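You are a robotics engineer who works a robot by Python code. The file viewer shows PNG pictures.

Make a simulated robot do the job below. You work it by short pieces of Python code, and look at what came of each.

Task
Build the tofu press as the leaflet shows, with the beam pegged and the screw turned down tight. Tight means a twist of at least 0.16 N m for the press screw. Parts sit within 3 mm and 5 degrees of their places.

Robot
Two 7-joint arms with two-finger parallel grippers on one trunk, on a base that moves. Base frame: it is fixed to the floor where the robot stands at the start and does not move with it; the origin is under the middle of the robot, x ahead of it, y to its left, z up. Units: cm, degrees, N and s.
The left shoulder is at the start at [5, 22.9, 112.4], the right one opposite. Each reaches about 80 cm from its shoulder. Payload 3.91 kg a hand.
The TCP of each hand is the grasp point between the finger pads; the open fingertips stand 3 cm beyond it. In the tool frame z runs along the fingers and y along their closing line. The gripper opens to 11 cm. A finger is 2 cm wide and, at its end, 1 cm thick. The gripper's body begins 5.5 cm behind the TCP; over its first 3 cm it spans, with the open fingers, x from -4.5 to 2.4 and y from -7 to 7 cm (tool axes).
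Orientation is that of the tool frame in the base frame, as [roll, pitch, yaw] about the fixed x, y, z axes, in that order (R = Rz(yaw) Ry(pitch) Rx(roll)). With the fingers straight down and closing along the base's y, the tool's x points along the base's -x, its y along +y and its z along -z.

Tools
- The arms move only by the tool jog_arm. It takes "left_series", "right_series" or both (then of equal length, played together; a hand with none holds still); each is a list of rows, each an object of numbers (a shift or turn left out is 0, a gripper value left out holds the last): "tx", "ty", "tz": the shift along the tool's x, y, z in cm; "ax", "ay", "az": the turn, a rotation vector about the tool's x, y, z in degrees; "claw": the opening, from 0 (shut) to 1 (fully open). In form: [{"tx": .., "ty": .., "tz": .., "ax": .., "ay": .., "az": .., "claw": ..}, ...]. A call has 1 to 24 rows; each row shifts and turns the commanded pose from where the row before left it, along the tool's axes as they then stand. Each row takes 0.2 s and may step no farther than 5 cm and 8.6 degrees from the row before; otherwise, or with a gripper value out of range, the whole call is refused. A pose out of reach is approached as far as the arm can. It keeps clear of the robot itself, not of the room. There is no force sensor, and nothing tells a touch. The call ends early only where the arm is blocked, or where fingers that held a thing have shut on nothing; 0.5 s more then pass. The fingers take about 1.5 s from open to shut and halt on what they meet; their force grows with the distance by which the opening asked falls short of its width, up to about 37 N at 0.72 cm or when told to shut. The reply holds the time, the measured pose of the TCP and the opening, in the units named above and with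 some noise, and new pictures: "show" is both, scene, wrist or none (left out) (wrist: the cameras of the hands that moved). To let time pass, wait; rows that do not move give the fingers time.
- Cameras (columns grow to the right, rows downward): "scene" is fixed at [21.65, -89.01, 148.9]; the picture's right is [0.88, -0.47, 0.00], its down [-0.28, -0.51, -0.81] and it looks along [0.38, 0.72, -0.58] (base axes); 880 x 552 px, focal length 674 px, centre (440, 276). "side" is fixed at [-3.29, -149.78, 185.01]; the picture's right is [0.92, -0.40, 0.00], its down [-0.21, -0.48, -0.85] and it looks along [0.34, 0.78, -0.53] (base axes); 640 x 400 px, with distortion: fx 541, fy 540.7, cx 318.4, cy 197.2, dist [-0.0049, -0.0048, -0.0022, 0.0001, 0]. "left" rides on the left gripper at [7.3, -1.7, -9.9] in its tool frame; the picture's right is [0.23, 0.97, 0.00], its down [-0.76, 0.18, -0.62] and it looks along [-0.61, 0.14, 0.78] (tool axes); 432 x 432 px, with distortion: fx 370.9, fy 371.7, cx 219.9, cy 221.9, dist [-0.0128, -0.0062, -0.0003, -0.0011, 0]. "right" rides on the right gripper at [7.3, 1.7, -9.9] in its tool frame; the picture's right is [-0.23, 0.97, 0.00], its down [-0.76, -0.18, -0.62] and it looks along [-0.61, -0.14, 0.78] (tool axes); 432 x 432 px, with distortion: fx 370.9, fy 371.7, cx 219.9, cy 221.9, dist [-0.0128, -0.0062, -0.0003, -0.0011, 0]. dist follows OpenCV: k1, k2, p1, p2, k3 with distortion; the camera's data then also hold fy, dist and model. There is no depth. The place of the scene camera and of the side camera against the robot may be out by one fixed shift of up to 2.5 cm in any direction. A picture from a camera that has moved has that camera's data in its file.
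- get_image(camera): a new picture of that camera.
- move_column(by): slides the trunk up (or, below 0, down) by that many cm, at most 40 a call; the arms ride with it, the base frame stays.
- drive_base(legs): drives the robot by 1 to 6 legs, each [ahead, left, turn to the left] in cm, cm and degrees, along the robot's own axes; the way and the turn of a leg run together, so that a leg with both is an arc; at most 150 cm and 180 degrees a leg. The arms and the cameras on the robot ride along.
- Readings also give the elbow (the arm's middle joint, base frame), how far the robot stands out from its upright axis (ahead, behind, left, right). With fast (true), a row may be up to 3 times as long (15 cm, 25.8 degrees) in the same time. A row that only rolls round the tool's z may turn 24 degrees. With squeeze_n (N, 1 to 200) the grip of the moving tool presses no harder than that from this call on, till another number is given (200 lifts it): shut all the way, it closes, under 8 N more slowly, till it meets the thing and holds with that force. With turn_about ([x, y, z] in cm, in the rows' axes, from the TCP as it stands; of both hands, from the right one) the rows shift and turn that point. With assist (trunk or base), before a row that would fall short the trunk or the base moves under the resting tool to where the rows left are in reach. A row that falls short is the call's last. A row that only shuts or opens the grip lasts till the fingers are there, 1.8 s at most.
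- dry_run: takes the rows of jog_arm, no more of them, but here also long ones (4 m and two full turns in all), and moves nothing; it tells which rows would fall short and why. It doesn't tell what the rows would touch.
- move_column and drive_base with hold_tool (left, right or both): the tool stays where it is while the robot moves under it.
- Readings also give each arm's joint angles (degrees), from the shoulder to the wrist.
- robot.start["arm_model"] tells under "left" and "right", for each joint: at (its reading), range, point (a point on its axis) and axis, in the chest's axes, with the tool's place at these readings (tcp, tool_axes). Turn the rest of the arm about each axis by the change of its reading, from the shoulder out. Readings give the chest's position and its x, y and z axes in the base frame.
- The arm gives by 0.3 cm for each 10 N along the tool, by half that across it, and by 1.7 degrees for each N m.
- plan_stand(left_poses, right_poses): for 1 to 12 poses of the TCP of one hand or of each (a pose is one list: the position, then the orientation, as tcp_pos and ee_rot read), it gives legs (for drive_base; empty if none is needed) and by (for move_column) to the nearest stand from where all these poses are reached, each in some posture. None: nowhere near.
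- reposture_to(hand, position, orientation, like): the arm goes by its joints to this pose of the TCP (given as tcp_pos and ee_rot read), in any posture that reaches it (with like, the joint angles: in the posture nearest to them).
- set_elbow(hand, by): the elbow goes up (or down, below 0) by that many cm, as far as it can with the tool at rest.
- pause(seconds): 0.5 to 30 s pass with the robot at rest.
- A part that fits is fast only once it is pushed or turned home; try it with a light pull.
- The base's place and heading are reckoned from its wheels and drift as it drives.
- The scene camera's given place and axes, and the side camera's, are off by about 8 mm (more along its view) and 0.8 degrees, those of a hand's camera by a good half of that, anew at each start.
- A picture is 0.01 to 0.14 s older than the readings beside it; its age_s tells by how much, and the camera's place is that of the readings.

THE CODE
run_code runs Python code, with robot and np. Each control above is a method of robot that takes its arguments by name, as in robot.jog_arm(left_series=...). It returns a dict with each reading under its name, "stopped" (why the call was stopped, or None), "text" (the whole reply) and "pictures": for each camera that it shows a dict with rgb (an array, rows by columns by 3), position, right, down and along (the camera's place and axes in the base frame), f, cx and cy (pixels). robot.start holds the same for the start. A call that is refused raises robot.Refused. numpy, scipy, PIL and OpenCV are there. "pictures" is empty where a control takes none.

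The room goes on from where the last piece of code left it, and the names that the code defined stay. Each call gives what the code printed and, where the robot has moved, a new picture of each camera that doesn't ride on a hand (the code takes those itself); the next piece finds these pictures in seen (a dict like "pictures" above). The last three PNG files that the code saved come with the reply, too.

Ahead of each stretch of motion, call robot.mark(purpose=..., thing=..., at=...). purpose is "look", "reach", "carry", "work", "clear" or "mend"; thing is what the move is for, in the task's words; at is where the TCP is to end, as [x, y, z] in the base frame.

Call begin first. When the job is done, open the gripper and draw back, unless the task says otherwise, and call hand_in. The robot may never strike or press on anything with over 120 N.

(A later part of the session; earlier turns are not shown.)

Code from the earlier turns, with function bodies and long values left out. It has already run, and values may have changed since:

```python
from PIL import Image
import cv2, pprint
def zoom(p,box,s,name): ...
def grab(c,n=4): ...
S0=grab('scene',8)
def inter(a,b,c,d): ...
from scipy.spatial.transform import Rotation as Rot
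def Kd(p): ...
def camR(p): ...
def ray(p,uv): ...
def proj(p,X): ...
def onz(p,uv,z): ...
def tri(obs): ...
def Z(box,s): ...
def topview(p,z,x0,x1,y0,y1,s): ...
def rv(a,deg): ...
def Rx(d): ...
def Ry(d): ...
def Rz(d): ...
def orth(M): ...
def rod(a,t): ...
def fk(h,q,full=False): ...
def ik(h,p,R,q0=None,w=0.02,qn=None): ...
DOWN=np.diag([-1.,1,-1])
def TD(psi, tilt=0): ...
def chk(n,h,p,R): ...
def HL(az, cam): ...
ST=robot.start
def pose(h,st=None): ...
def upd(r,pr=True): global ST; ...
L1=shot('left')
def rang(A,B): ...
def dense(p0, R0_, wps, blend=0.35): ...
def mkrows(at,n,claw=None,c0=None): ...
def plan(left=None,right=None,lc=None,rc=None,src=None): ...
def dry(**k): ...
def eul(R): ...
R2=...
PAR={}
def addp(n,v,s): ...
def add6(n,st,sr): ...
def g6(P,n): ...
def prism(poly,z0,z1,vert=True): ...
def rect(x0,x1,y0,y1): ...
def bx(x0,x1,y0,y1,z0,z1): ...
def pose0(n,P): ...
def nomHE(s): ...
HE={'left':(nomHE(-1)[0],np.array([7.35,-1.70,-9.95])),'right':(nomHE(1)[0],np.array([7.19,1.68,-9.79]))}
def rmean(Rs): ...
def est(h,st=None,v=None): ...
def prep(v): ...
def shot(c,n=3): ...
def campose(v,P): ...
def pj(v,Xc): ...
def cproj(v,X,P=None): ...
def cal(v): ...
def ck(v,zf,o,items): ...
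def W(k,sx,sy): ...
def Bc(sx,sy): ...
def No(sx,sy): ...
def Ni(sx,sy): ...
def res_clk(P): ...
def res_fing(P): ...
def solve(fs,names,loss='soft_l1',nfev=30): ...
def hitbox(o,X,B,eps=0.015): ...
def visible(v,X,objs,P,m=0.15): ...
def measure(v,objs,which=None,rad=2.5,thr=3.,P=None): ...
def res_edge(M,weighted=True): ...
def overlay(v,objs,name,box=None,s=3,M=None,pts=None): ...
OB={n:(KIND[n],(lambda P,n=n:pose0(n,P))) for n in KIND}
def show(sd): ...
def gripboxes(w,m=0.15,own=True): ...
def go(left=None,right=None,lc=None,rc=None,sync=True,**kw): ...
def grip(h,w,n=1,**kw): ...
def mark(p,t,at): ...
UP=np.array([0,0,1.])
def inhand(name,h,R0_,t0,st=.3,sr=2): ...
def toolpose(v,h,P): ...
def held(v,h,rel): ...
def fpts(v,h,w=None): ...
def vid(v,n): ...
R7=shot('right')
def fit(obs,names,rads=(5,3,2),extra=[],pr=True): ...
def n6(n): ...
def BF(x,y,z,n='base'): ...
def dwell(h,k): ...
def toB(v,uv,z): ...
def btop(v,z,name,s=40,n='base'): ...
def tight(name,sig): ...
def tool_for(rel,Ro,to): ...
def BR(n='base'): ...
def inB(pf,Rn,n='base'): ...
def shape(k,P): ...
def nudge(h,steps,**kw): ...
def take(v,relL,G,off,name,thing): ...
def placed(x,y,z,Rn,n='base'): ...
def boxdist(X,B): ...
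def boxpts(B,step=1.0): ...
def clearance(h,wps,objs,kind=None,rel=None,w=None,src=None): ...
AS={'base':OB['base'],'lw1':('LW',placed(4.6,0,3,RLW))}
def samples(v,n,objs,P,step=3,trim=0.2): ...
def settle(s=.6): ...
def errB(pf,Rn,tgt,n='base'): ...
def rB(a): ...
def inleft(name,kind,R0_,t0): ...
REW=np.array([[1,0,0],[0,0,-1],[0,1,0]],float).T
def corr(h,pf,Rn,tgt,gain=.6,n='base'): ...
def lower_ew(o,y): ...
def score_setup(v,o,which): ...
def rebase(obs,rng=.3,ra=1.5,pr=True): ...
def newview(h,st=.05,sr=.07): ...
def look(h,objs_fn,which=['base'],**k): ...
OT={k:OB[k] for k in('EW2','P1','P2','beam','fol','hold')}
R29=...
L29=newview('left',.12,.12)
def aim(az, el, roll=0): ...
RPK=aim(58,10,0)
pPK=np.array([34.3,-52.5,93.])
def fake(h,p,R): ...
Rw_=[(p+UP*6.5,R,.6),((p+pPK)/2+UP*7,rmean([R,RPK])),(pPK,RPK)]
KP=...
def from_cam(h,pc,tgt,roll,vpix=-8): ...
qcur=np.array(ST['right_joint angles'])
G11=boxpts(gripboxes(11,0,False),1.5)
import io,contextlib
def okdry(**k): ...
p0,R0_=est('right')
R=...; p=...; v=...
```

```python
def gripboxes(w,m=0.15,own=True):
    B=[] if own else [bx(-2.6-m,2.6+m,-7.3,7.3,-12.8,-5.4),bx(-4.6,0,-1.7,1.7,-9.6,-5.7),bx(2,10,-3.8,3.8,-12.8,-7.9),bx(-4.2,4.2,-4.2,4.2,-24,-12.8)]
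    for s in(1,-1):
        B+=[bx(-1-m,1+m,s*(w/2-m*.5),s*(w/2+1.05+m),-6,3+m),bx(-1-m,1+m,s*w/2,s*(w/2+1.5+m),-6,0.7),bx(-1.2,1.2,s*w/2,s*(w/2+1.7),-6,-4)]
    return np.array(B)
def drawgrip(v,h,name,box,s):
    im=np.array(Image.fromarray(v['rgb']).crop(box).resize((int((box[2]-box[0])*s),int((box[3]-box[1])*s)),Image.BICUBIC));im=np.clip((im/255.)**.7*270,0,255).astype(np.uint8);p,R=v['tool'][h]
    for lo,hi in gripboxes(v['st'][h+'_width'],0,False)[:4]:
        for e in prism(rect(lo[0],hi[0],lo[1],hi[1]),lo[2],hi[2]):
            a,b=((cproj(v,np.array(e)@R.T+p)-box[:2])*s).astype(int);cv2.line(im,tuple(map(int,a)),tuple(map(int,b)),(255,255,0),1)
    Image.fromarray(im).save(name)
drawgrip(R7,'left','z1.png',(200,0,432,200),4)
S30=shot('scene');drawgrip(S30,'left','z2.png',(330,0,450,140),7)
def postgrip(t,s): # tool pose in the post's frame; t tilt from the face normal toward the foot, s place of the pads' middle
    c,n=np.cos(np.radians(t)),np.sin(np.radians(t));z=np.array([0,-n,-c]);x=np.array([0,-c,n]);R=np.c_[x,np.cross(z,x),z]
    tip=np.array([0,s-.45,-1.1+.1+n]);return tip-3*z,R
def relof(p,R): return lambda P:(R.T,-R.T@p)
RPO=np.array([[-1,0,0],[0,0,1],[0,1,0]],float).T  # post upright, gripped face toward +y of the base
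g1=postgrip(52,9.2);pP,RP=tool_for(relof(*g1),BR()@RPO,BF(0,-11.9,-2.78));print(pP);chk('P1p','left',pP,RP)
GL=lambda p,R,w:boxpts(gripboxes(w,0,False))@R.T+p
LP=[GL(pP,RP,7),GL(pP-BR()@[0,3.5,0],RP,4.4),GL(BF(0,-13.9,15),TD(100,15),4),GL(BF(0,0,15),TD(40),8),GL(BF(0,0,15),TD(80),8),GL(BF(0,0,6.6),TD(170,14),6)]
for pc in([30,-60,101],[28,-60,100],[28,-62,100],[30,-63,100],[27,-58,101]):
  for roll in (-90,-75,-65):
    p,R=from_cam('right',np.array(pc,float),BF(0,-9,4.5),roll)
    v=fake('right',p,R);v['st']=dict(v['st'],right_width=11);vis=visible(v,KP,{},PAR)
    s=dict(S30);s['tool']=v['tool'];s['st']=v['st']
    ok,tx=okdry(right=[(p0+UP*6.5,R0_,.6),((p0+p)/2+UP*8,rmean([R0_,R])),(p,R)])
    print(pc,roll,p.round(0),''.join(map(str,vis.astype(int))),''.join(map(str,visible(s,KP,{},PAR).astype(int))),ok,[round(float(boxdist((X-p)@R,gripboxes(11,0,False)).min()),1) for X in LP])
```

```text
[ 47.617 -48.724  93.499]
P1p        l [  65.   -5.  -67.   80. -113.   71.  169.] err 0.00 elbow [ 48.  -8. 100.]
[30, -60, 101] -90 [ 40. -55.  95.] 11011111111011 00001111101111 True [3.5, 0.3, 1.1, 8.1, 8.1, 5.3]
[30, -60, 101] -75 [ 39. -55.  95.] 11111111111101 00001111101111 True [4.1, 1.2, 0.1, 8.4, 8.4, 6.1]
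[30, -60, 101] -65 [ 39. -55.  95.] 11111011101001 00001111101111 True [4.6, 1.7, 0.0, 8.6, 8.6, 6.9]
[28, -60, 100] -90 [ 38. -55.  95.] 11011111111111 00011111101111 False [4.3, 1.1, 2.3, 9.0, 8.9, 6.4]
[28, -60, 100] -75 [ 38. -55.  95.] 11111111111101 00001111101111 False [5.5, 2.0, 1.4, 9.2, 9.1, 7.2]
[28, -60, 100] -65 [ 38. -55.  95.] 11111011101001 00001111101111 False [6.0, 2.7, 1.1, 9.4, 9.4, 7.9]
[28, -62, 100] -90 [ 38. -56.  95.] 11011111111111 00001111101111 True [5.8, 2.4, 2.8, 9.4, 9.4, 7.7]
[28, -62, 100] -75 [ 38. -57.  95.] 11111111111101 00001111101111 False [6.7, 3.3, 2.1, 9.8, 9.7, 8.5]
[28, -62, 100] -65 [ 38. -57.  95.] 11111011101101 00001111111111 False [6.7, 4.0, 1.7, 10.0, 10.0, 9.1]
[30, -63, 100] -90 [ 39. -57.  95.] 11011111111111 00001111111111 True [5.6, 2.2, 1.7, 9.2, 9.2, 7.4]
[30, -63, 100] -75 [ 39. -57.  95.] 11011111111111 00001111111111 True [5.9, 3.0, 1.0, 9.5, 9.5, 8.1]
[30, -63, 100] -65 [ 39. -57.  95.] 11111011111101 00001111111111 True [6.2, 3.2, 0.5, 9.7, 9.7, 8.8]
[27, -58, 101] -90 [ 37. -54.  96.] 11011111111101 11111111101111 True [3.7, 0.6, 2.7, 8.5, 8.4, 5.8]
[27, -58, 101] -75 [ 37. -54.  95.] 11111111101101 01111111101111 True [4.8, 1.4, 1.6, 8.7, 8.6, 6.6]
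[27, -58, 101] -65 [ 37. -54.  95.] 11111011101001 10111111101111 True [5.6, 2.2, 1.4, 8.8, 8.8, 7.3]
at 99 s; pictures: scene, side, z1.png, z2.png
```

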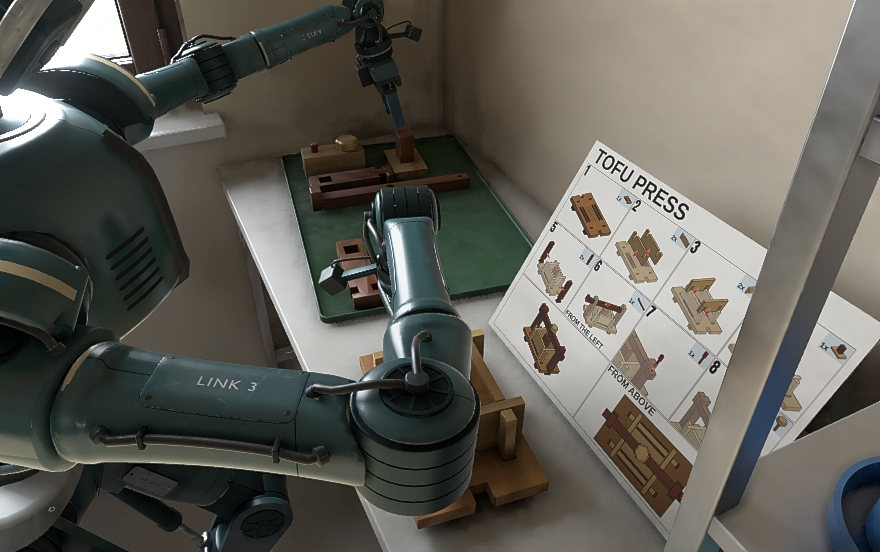

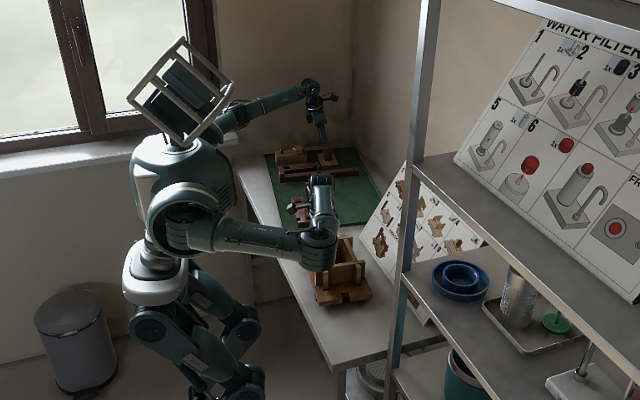

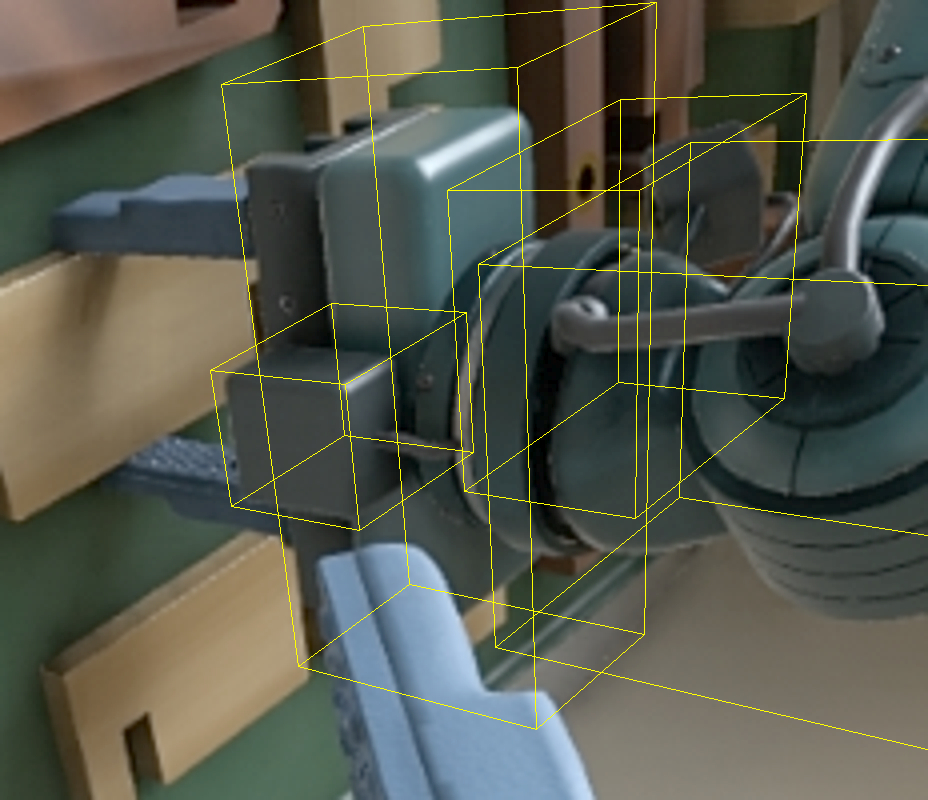

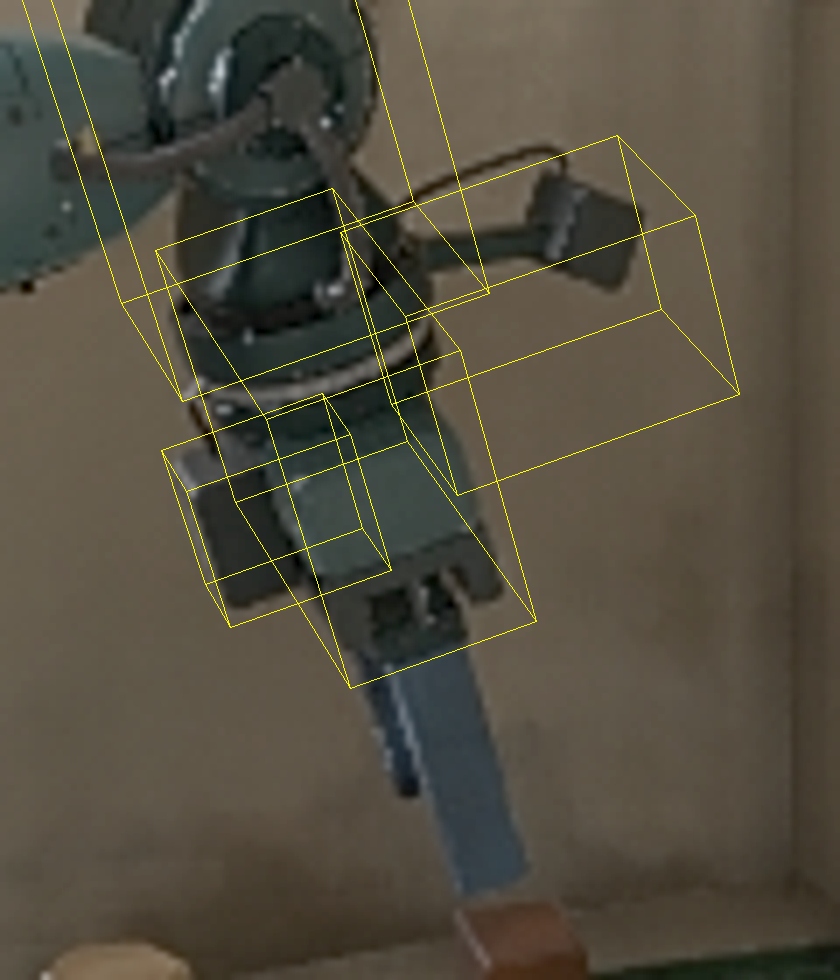

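```python
def gripboxes(w,m=0.15,own=True):
    B=[] if own else [bx(-2.5-m,2.5+m,-5.9-m,5.9+m,-11.3,-5.8),bx(-4.6,0,-1.6,1.6,-9.4,-6),bx(2,9.4,-3.6,3.6,-13.3,-8.7),bx(-4,4,-4,4,-24,-11)]
    for s in(1,-1):
        B+=[bx(-1-m,1+m,s*(w/2-m*.5),s*(w/2+1.05+m),-6,3+m),bx(-1-m,1+m,s*w/2,s*(w/2+1.5+m),-6,0.7),bx(-1.2,1.2,s*w/2,s*(w/2+1.7),-7,-4)]
    return np.array(B)
LP=[GL(pP,RP,7),GL(pP-BR()@[0,3.5,0],RP,4.4),GL(BF(0,-13.9,15),TD(100,15),4),GL(BF(0,0,15),TD(40),8),GL(BF(0,0,6.6),TD(170,14),6)]
for pc in([23,-57,101],[24,-59,102],[22,-60,101],[24,-60,100],[23,-58,104],[23,-55,98]):
  for roll in (-105,-90,-75,-65):
    p,R=from_cam('right',np.array(pc,float),BF(0,-9,4.5),roll)
    v=fake('right',p,R);v['st']=dict(v['st'],right_width=11);vis=visible(v,KP,{},PAR)
    s=dict(S30);s['tool']=v['tool'];s['st']=v['st']
    ok,tx=okdry(right=[(p0+UP*6.5,R0_,.6),((p0+p)/2+UP*8,rmean([R0_,R])),(p,R)])
    print(pc,roll,p.round(0),''.join(map(str,vis.astype(int))),''.join(map(str,visible(s,KP,{},PAR).astype(int))),ok,[round(float(boxdist((X-p)@R,gripboxes(11,0,False)).min()),1) for X in LP])
```

```text
[23, -57, 101] -105 [ 34. -54.  97.] 11011111111111 11111111101110 True [6.2, 4.6, 5.4, 10.5, 8.7]
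[23, -57, 101] -90 [ 34. -54.  96.] 11111111111101 11111111111110 True [6.7, 4.3, 4.8, 10.5, 9.2]
[23, -57, 101] -75 [ 34. -54.  96.] 11111111111101 11111111111111 True [7.5, 4.6, 5.1, 11.0, 10.0]
[23, -57, 101] -65 [ 34. -54.  96.] 11111111111001 11111111111111 True [8.0, 5.1, 5.0, 11.3, 10.6]
[24, -59, 102] -105 [ 35. -55.  97.] 11011111111111 11111111111110 True [6.6, 4.6, 4.9, 10.4, 9.0]
[24, -59, 102] -90 [ 35. -55.  97.] 11011111111101 11111111101110 True [7.1, 4.5, 4.5, 10.3, 9.6]
[24, -59, 102] -75 [ 34. -55.  97.] 11111111111101 11111111101111 True [8.0, 4.9, 4.7, 10.8, 10.4]
[24, -59, 102] -65 [ 34. -55.  96.] 11111111111001 11111111101111 True [8.5, 5.4, 4.5, 11.0, 11.0]
[22, -60, 101] -105 [ 33. -56.  97.] 11111111111011 11111111111111 True [8.7, 6.7, 6.6, 12.1, 11.1]
[22, -60, 101] -90 [ 33. -56.  97.] 11111111111111 11111111111111 True [9.1, 6.6, 6.2, 12.1, 11.6]
[22, -60, 101] -75 [ 33. -56.  96.] 11111111111101 11111111111111 True [9.9, 6.9, 6.1, 12.5, 12.4]
[22, -60, 101] -65 [ 33. -56.  96.] 11111111111101 11111111111111 True [10.1, 7.3, 6.4, 12.9, 12.9]
[24, -60, 100] -105 [ 35. -56.  96.] 11011111111011 11111111111111 True [7.0, 4.8, 5.9, 11.5, 9.7]
[24, -60, 100] -90 [ 35. -56.  96.] 11011111111111 11111111101111 True [7.5, 4.7, 5.5, 11.4, 10.3]
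[24, -60, 100] -75 [ 35. -56.  95.] 11111111111101 11111111111111 True [8.4, 5.2, 5.0, 11.7, 11.1]
[24, -60, 100] -65 [ 34. -56.  95.] 11111111111101 11111111101111 True [8.5, 5.7, 4.7, 12.1, 11.6]
[23, -58, 104] -105 [ 34. -55.  99.] 11111111111111 11111111101111 True [7.3, 5.5, 4.6, 9.8, 9.2]
[23, -58, 104] -90 [ 33. -55.  98.] 11111111111101 11111111111110 True [7.8, 5.4, 4.1, 9.9, 9.8]
[23, -58, 104] -75 [ 33. -55.  98.] 11111111111101 11111111111111 True [8.5, 5.6, 4.1, 10.4, 10.6]
[23, -58, 104] -65 [ 33. -55.  98.] 11111111111001 11111111111111 True [9.0, 6.0, 4.4, 10.7, 11.2]
[23, -55, 98] -105 [ 35. -53.  95.] 11011111111100 11111111111110 True [5.2, 4.2, 6.2, 11.2, 8.0]
[23, -55, 98] -90 [ 35. -53.  94.] 11111111111100 11111111111110 True [5.6, 3.5, 5.7, 11.2, 8.5]
[23, -55, 98] -75 [ 34. -53.  94.] 11111111111101 11111111111111 True [6.4, 3.6, 4.9, 11.6, 9.3]
[23, -55, 98] -65 [ 34. -53.  94.] 11111011111001 11111111111111 False [7.0, 4.1, 4.7, 11.9, 9.9]
at 99 s; pictures: scene, side
```

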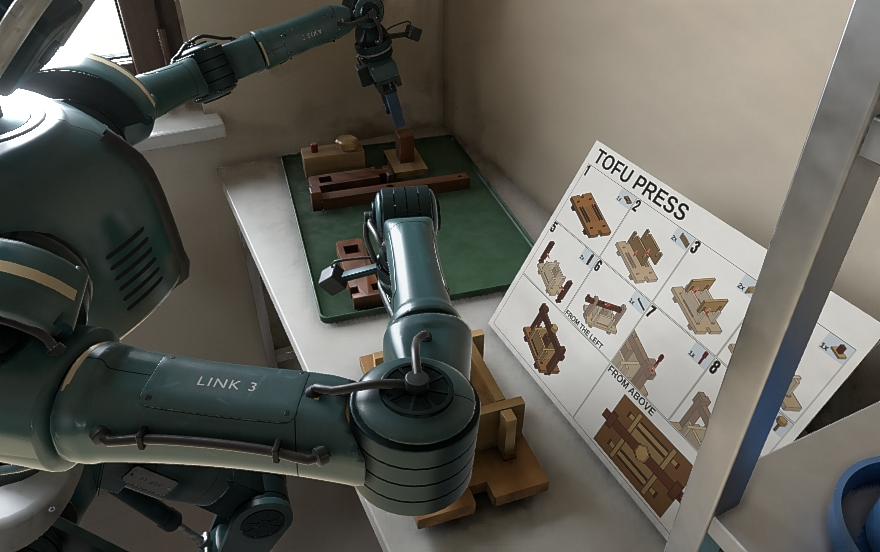

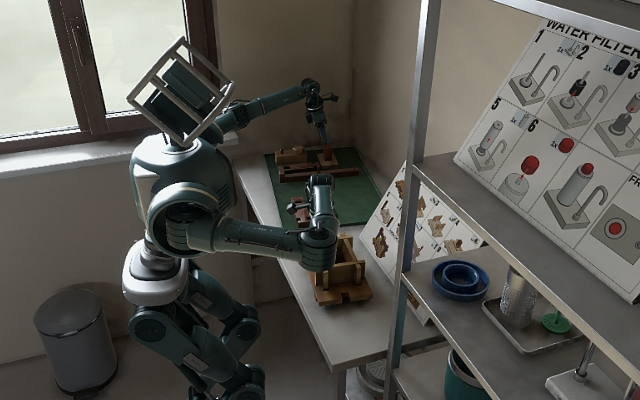

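```python
M=fit([(L29,OT,None),(L1,OB,['fol']),(R2,OB,['fol']),(S0,OB,['fol'])],['fx','fy','ft','gx','gy','gh','fol_x','fol_y','fol_a']+n6(L29['id']),rads=(3,2))
pPK,RPK=from_cam('right',np.array([22,-60,101.]),BF(0,-9,4.5),-90)
mark('clear','end wall',pPK)
nudge('right',[(UP*.4,.05)],rc=3.4)
if ST['right_width']<3: grip('right',3.4)
p,R=est('right')
vl=newview('left',.12,.12);M=fit([(vl,OT,None)],n6(vl['id']));dv=g6(PAR,vl['id']+'_')[1];print(dv)
Rg=TD(180+PAR['fol_a'],14);pg=pose0('fol',PAR)[1]+UP*6.6-Rz(PAR['fol_a'])@[.3,0,0]-dv
Rw_=[(p+UP*6.5,R,.6),((p+pPK)/2+UP*8,rmean([R,RPK])),(pPK,RPK)];clearance('right',Rw_,AS);clearance('right',Rw_[1:],AS,w=11,src=Rw_[0][:2])
mark('reach','follower',pg)
go(right=Rw_,left=[(pg,Rg,.3)],rc=(11,.4))
L31=newview('left',.12,.12);M=fit([(L31,OT,None)],n6(L31['id']));print(g6(PAR,L31['id']+'_')[1]);overlay(L31,OT,'z2.png',s=2)
pt,Rt=toolpose(L31,'left',PAR);Rf,tf=pose0('fol',PAR);print(Rt.T@(tf-pt),np.degrees(Rot.from_matrix(Rt.T@Rf@Rz(180)@DOWN).as_rotvec()))
R31=newview('right',.15,.3);S31=newview('scene');M=rebase([(R31,AS,list(AS)),(S31,AS,list(AS))]);print([round(PAR[k],3) for k in n6(R31['id'])]);overlay(R31,AS,'z1.png')
```

```text
fx=6.80±0.01, fy=10.67±0.01, ft=1.37±0.01, gx=2.95±0.01, gy=3.95±0.01, gh=7.10±0.01, fol_x=77.33±0.01, fol_y=27.07±0.01, fol_a=-12.66±0.08
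rms [('left', 'P2', 139, 0.35), ('left', 'beam', 110, 0.32), ('left', 'fol', 297, 0.21), ('left', 'hold', 81, 0.54), ('left', 'fol', 153, 0.46), ('right', 'fol', 90, 0.46), ('scene', 'fol', 52, 0.45)]
rows 2 t 100.2 stopped None chest [10.8, -17.7, 112.38]
  right [ 48.152 -32.012  90.434] err [ 0.017  0.026 -0.035] [-0.38 -0.17  0.01] w 3.44 q [85.8, 23.8, -90.7, 106.7, -94.4, 89.2, -101.4] el [35.33, -59.0, 110.2]

rms [('left', 'P2', 135, 0.35), ('left', 'beam', 113, 0.36), ('left', 'fol', 299, 0.22), ('left', 'hold', 80, 0.54)]
[-0.031  0.049 -0.016]
clear right hand {'base': (1.79, 0.0), 'lw2': (0.49, 0.1), 'ew2': (1.02, 0.0)} lowest 87.42
clear right hand {'lw2': (2.83, 0.03), 'ew1': (3.13, 0.23)} lowest 89.34
rows 12 t 103.6 stopped None chest [10.78, -17.73, 112.4]
  left [77.173 27.154 88.993] err [ 0.107  0.066 -0.013] [-0.09 -0.04  0.34] w 6.15 q [62.7, 61.6, -49.5, 49.1, -106.3, 80.0, -15.2] el [42.86, 24.91, 106.2]
  right [ 32.818 -56.59   96.551] err [ 0.009 -0.273  0.022] [0.4  0.01 0.01] w 11.01 q [131.9, 118.1, -136.4, 117.6, -40.2, 68.1, -172.2] el [-6.26, -65.9, 102.41]

rms [('left', 'P2', 56, 0.58), ('left', 'beam', 19, 0.29), ('left', 'fol', 205, 0.77), ('left', 'hold', 23, 0.57)]
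[ 0.075  0.01  -0.007]
[-1.515  0.037  6.399] [  0.114 -13.784   0.21 ]
base_x=49.46±0.01, base_y=-38.62±0.01, base_a=-10.68±0.03
rms [('right', 'base', 230, 0.54), ('right', 'lw1', 100, 0.38), ('right', 'lw2', 117, 0.54), ('right', 'ew1', 139, 0.43), ('right', 'ew2', 66, 0.43), ('scene', 'base', 132, 0.38), ('scene', 'lw1', 74, 0.41), ('scene', 'lw2', 62, 0.53), ('scene', 'ew1', 113, 0.4), ('scene', 'ew2', 96, 0.47)]
[-0.034, -0.074, 0.083, 0.008, -0.01, -0.112]
at 104 s; pictures: scene, side, z2.png, z1.png
```

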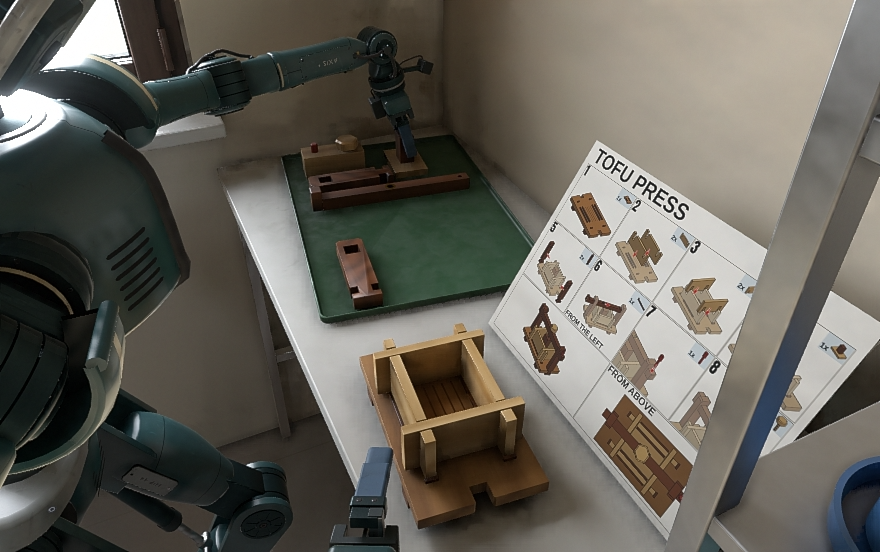

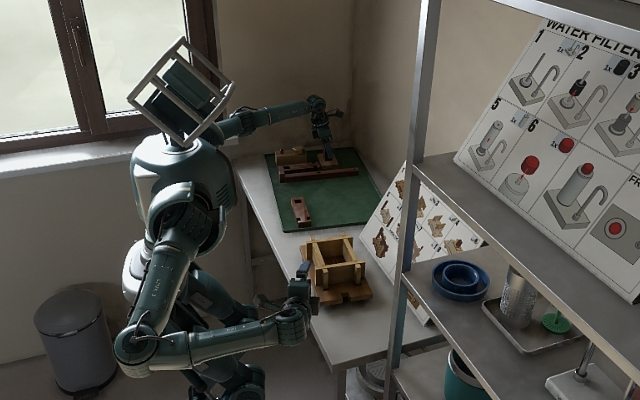

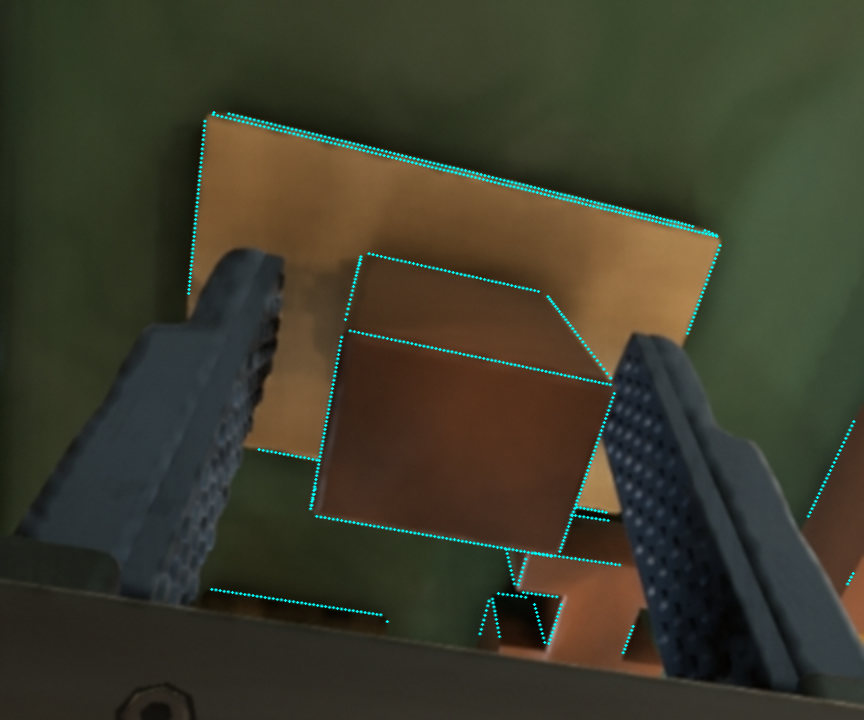

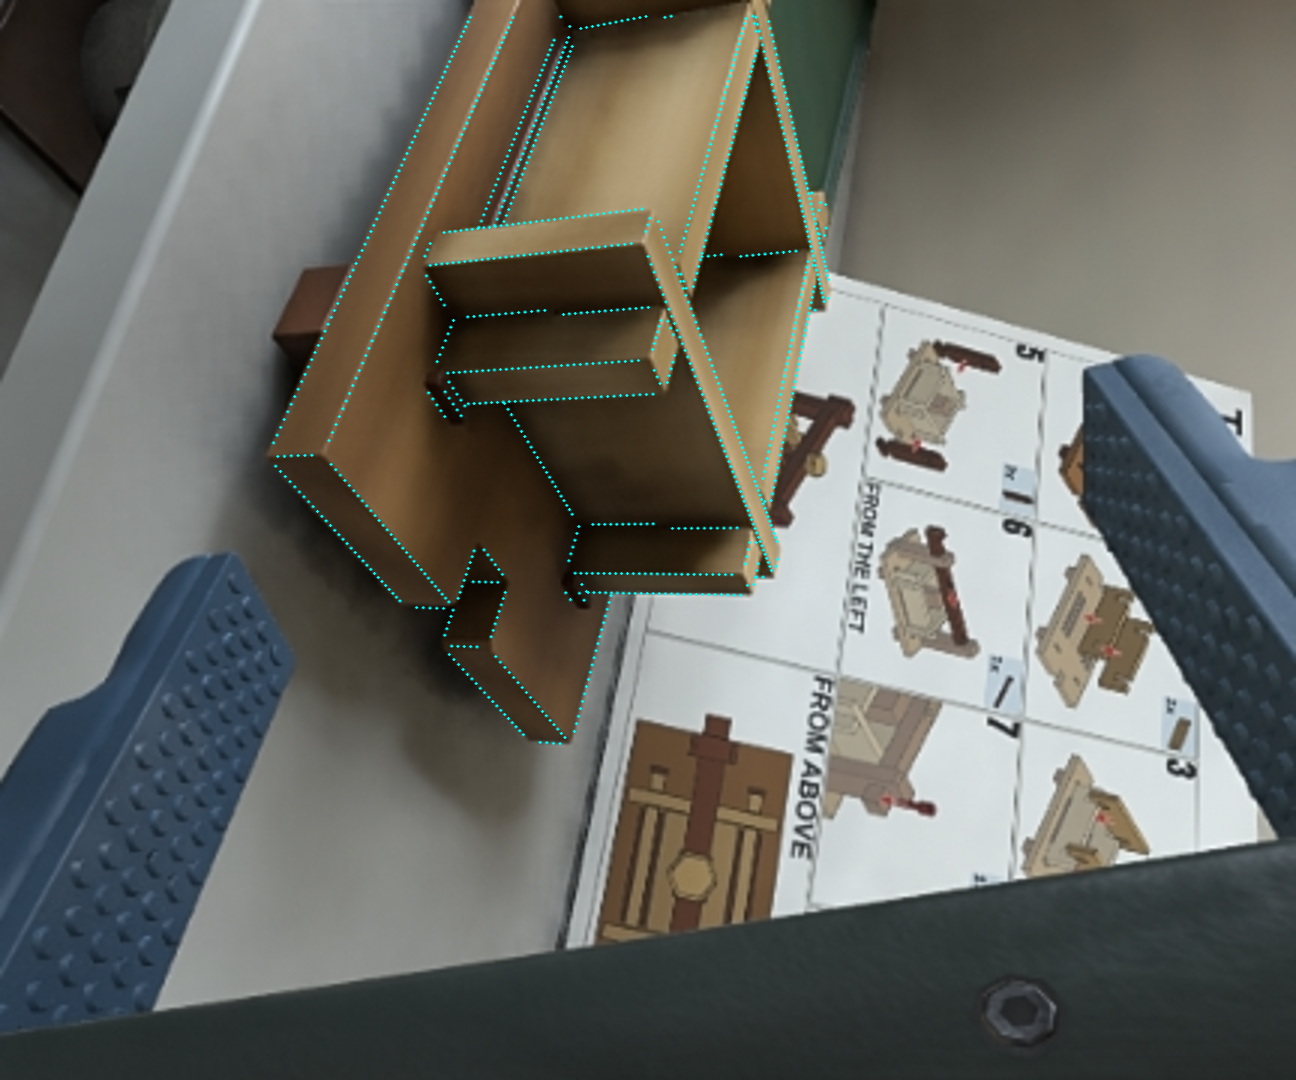

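```python
relF=inhand('hF','left',Rt.T@Rf,Rt.T@(tf-pt));tight('hF',[.1,.1,.1,.3,.5,.3])
grip('left',0);assert 3.6<ST['left_width']<4.2
p,R=est('left')
pt_,Rt_=tool_for(relF,BR(),BF(0,0.04,0))
Lw=[(p+UP*2,R,.25),(p+UP*8,R,.6),(pt_+UP*10,Rt_),(pt_+UP*6.9,Rt_,.3)]
OT.pop('fol');clearance('left',Lw,dict(AS,**OT),'fol',relF)
r=dry(left=Lw+[(pt_,Rt_)])
if 'every row is in reach' in r:
    mark('carry','follower',pt_)
    go(left=Lw,lc=0)
    L32=newview('left',.2,.3);R32=newview('right',.15,.3);S32=newview('scene')
    o=dict(AS,w=('fol',held(L32,'left',relF)))
    overlay(L32,o,'z1.png',s=2.5)
    M=fit([(L32,o,list(o)),(R32,o,list(o)),(S32,o,['w'])],n6(L32['id'])+n6(R32['id'])+n6('hF'),rads=(7,4,2,2));print([round(PAR[k],3) for k in n6(L32['id'])]);inB(o['w'][1],np.eye(3))
    overlay(L32,o,'z2.png',s=2.5);overlay(R32,o,'z3.png',(100,0,432,260),4)
```

```text
grip left t 104.4 None w 3.96 moved [ 0.018 -0.059 -0.012] [-0.02 -0.03 -0.05]
clear left hand {} lowest 85.82
clear left part {'lw1': (1.09, 1.0), 'lw2': (1.09, 1.0), 'ew1': (0.91, 1.0), 'ew2': (0.92, 1.0), 'P2': (0.87, 0.0)} lowest 82.38
rows [24]
every row is in reach
rows 23 t 109.3 stopped None chest [10.8, -17.7, 112.33]
  left [ 49.196 -38.466  98.738] err [-0.225  0.05   0.097] [-0.31 -0.1  -0.03] w 3.94 q [92.2, -2.7, -83.6, 87.0, -102.1, 96.9, 92.8] el [50.53, -8.17, 113.66]
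hF_0=-0.02±0.01, hF_1=-0.05±0.00, hF_2=-0.05±0.01, hF_3=-0.20±0.05, hF_4=-0.77±0.06, hF_5=-0.11±0.06
rms [('left', 'base', 205, 0.61), ('left', 'lw1', 96, 0.76), ('left', 'lw2', 42, 0.53), ('left', 'ew1', 92, 0.53), ('left', 'ew2', 107, 0.76), ('left', 'w', 217, 0.51), ('right', 'base', 233, 0.6), ('right', 'lw1', 56, 0.41), ('right', 'lw2', 119, 0.42), ('right', 'ew1', 141, 0.48), ('right', 'ew2', 22, 0.62), ('right', 'w', 174, 0.59), ('scene', 'w', 127, 0.64)]
[0.104, -0.001, -0.032, -0.033, -0.121, -0.274]
in base: [-0.116  0.11   7.039] [-0.52  0.5  -0.23]
at 109 s; pictures: scene, side, z1.png, z2.png, z3.png
```

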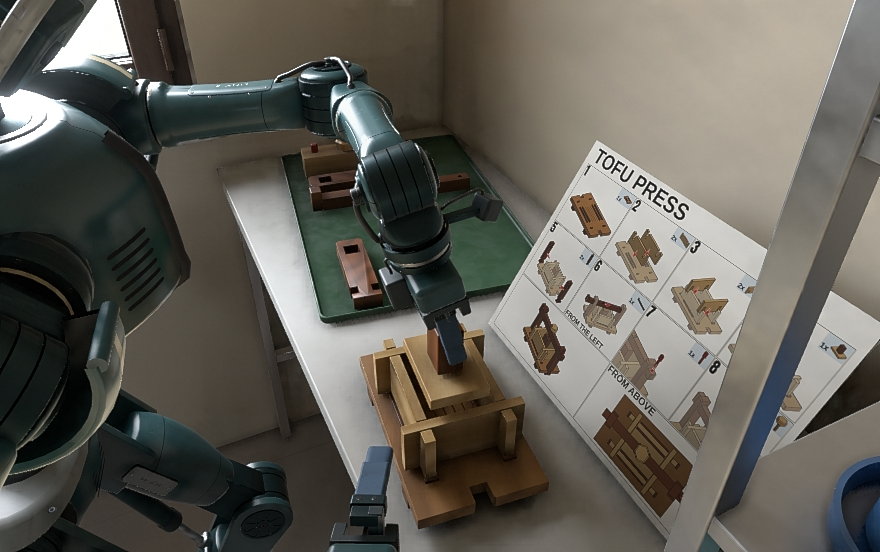

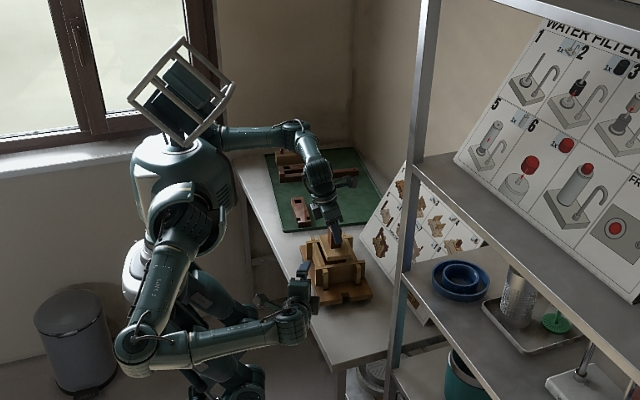

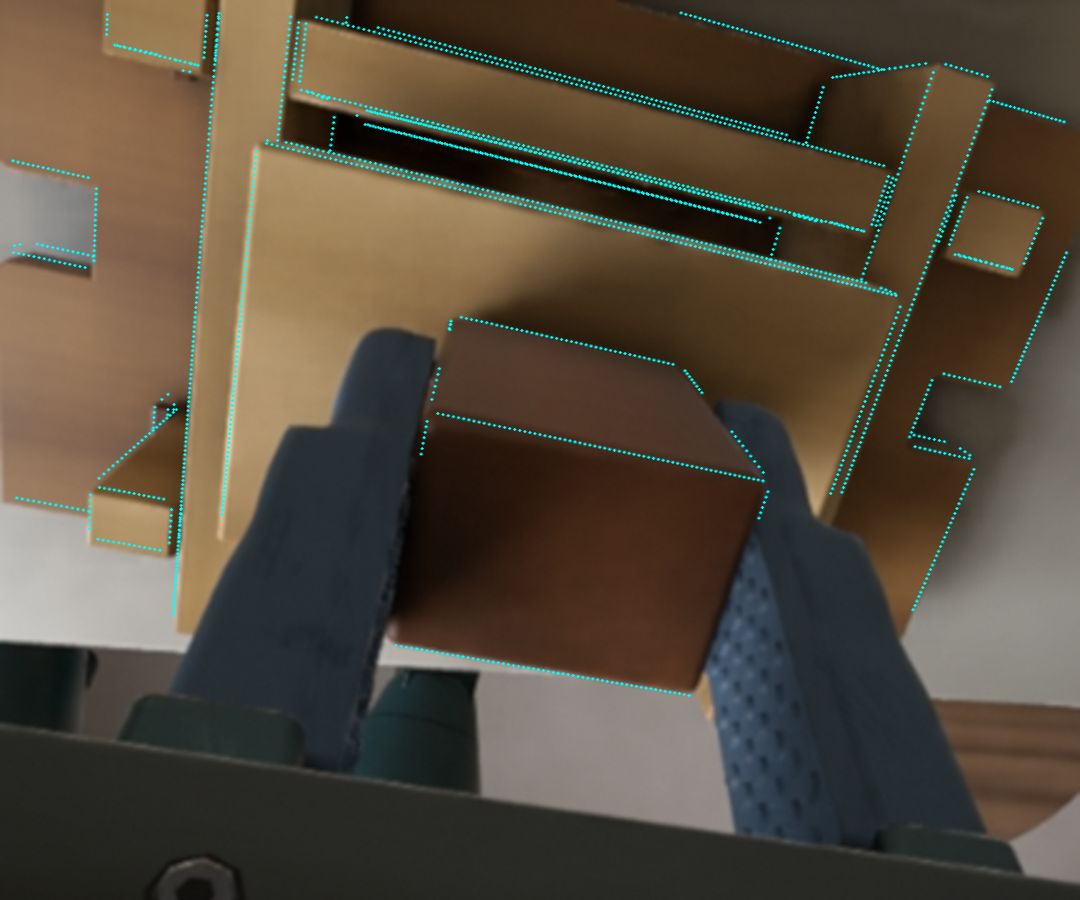

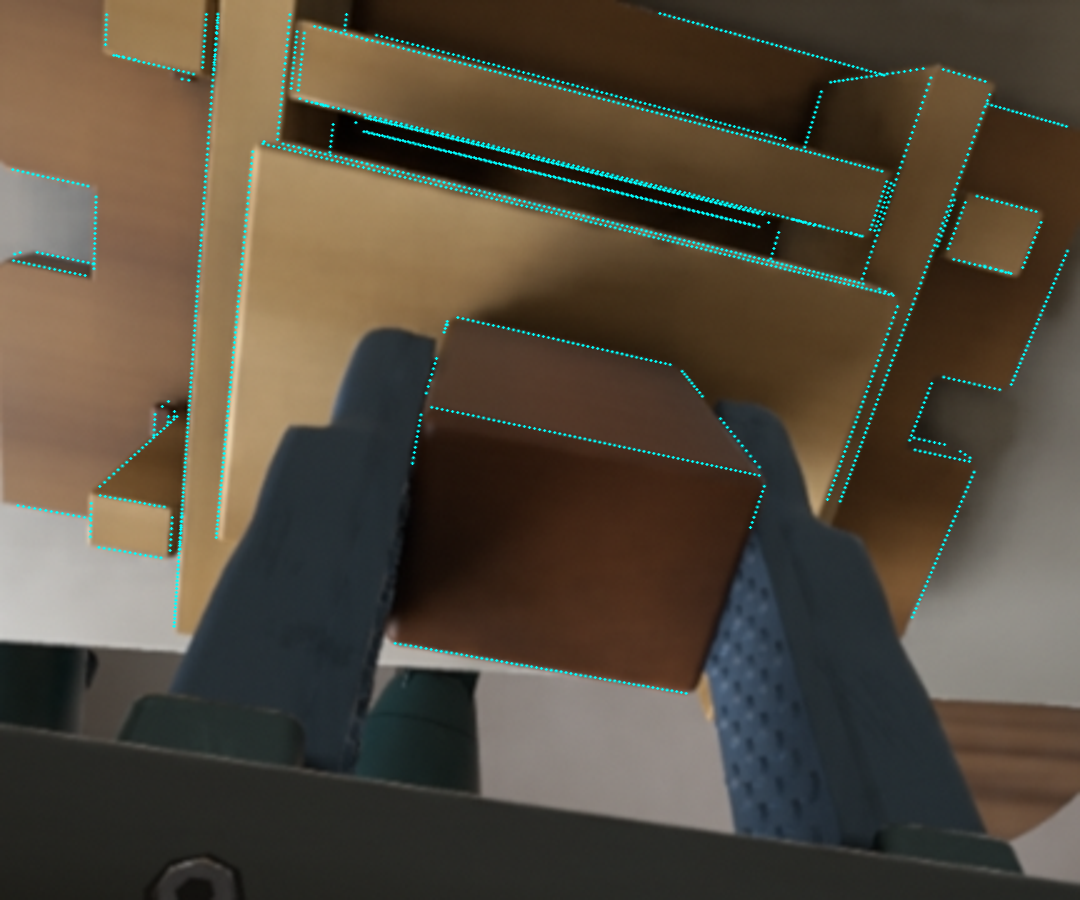

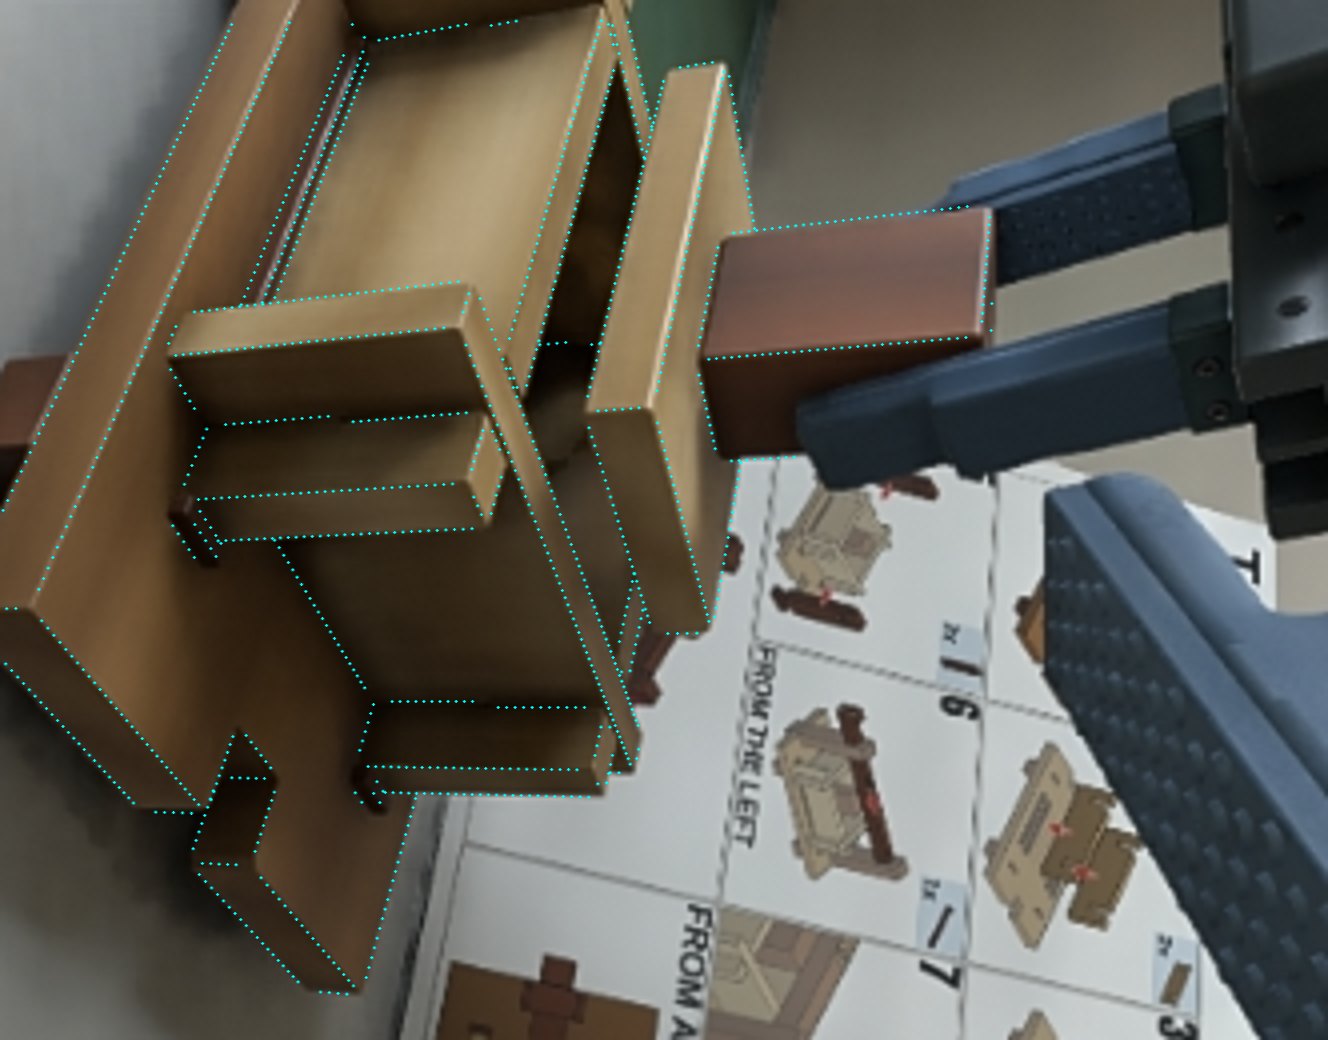

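```python
def look3(kind,rel,Rn,rads=(6,3,2),cams=('left','right','scene'),free=[],pr=False):
    vl=newview('left',.2,.3);vr=newview('right',.15,.3);vs=newview('scene')
    o=dict(AS,w=(kind,held(vl,'left',rel)));obs=[]
    if 'left' in cams: obs.append((vl,o,list(o)))
    if 'right' in cams: obs.append((vr,o,list(o)))
    if 'scene' in cams: obs.append((vs,o,list(o)))
    for k in 'xya': addp('base_'+k,PAR['base_'+k],.5)
    M=fit(obs,n6(vl['id'])+n6(vr['id'])+['base_x','base_y','base_a']+free,rads=rads,pr=pr)
    print('L',[round(PAR[k],2) for k in n6(vl['id'])],'R',[round(PAR[k],2) for k in n6(vr['id'])],'base',[round(PAR['base_'+k],2) for k in 'xya'],'rms %.2f'%res_edge(M,False)(PAR).std());inB(o['w'][1],Rn)
    return vl,vr,vs,o
I3=np.eye(3)
d,dR=corr('left',o['w'][1],I3,[0,.04,6.4],gain=.5)
nudge('left',[(d,.07,dR),(-UP*.9,.08)])
vl,vr,vs,o=look3('fol',relF,I3)
if errB(o['w'][1],I3,[0,0,0])[0][2]<5.8:
    d,dR=corr('left',o['w'][1],I3,[0,.03,.85],gain=.3)
    nudge('left',[(d,.25,dR)])
    vl,vr,vs,o=look3('fol',relF,I3)
overlay(vl,o,'z1.png',s=2.5)
```

```text
rows 5 t 110.6 stopped None chest [10.8, -17.7, 112.33]
  left [ 49.259 -38.511  97.034] err [-0.231  0.12  -0.068] [ 0.04 -0.03 -0.26] w 3.94 q [90.9, -2.9, -85.2, 86.9, -103.4, 95.8, 92.9] el [50.29, -8.23, 113.1]
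L [0.14, -0.01, 0.04, -0.17, -0.16, -0.23] R [0.06, -0.05, 0.02, -0.0, -0.02, -0.03] base [49.46, -38.61, -10.7] rms 0.60
in base: [0.028 0.11  5.403] [-0.07  0.33 -0.26]
rows 5 t 112.0 stopped None chest [10.79, -17.7, 112.33]
  left [ 49.308 -38.474  92.574] err [-0.127  0.232  0.026] [ 0.    0.03 -0.27] w 3.94 q [86.9, -2.5, -89.2, 87.5, -107.2, 91.9, 94.0] el [50.59, -8.09, 110.64]
L [0.08, 0.04, -0.01, -0.13, 0.04, -0.09] R [0.08, -0.03, 0.03, -0.06, -0.01, -0.03] base [49.45, -38.61, -10.64] rms 0.64
in base: [-0.029  0.166  0.857] [-0.11  0.48 -0.15]
at 112 s; pictures: scene, side, z1.png
```

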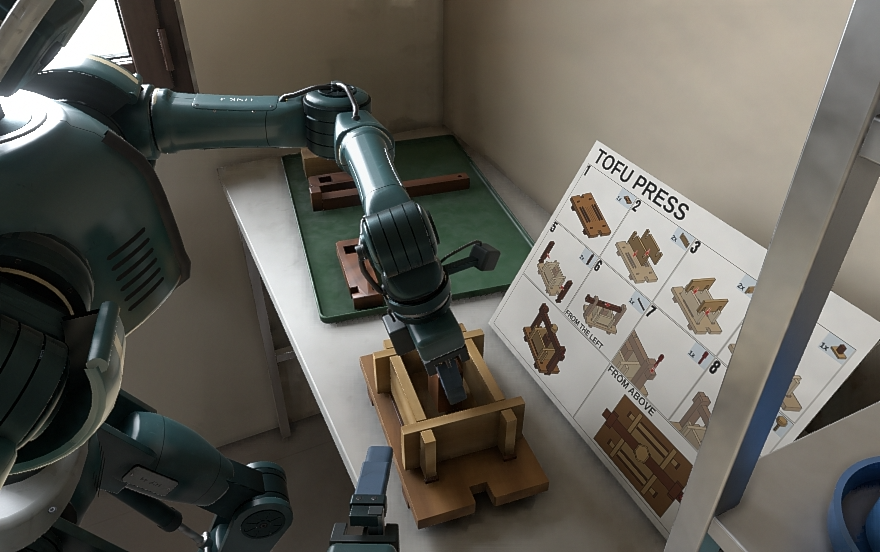

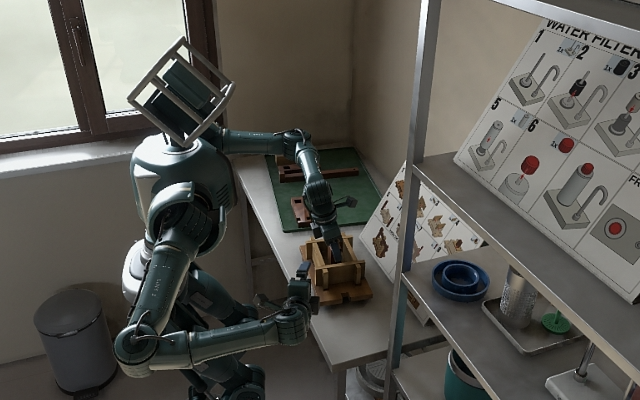

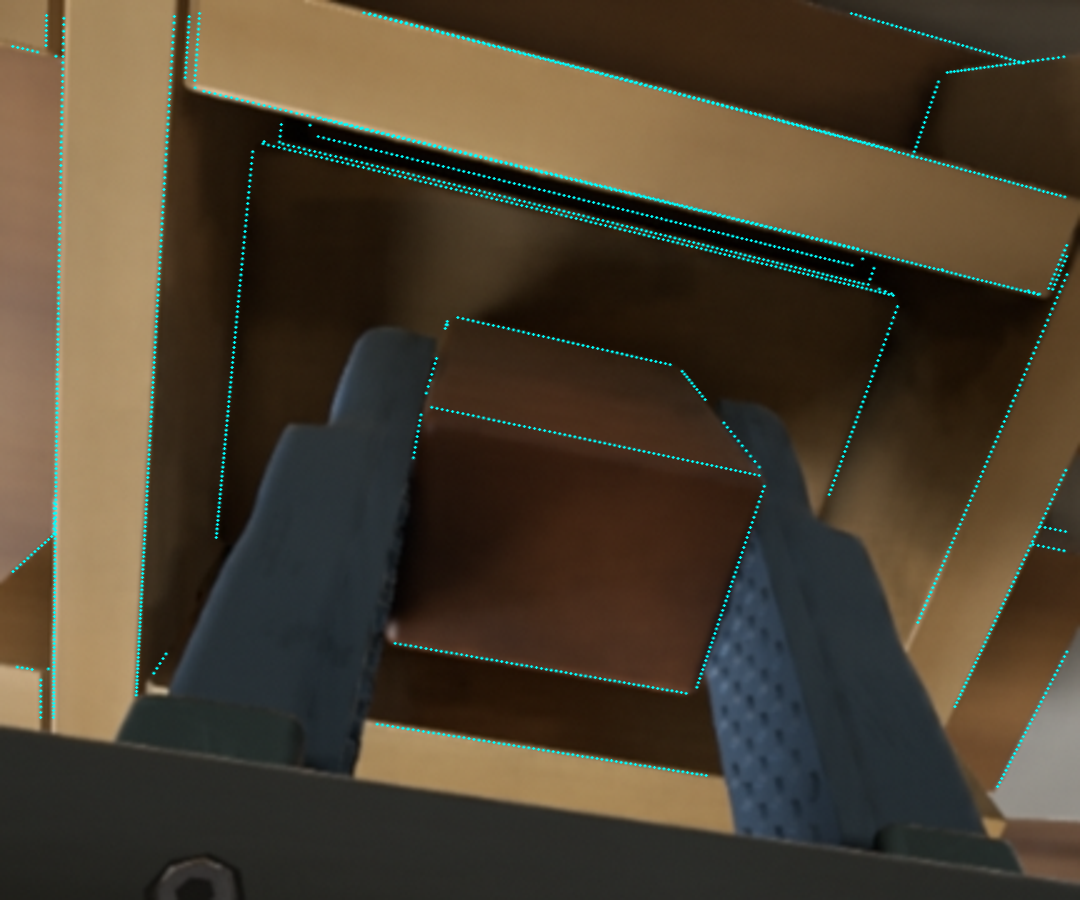

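```python
nudge('left',[(BR()@[.02,-.15,-1.0],.07)])
vl,vr,vs,o=look3('fol',relF,I3)
overlay(vr,o,'z1.png',(100,0,432,260),4)
```

```text
rows 4 t 113.3 stopped None chest [10.78, -17.67, 112.34]
  left [ 49.204 -38.684  91.677] err [-0.223  0.172  0.129] [-0.22 -0.   -0.18] w 3.94 q [86.1, -3.0, -89.9, 86.9, -108.0, 91.1, 94.2] el [50.1, -8.8, 110.0]
L [0.05, -0.01, -0.01, -0.25, -0.2, -0.18] R [0.04, -0.03, 0.05, -0.12, -0.05, -0.15] base [49.45, -38.61, -10.66] rms 0.71
in base: [-0.035 -0.123 -0.   ] [-0.36  0.18 -0.12]
at 113 s; pictures: scene, side, z1.png
```

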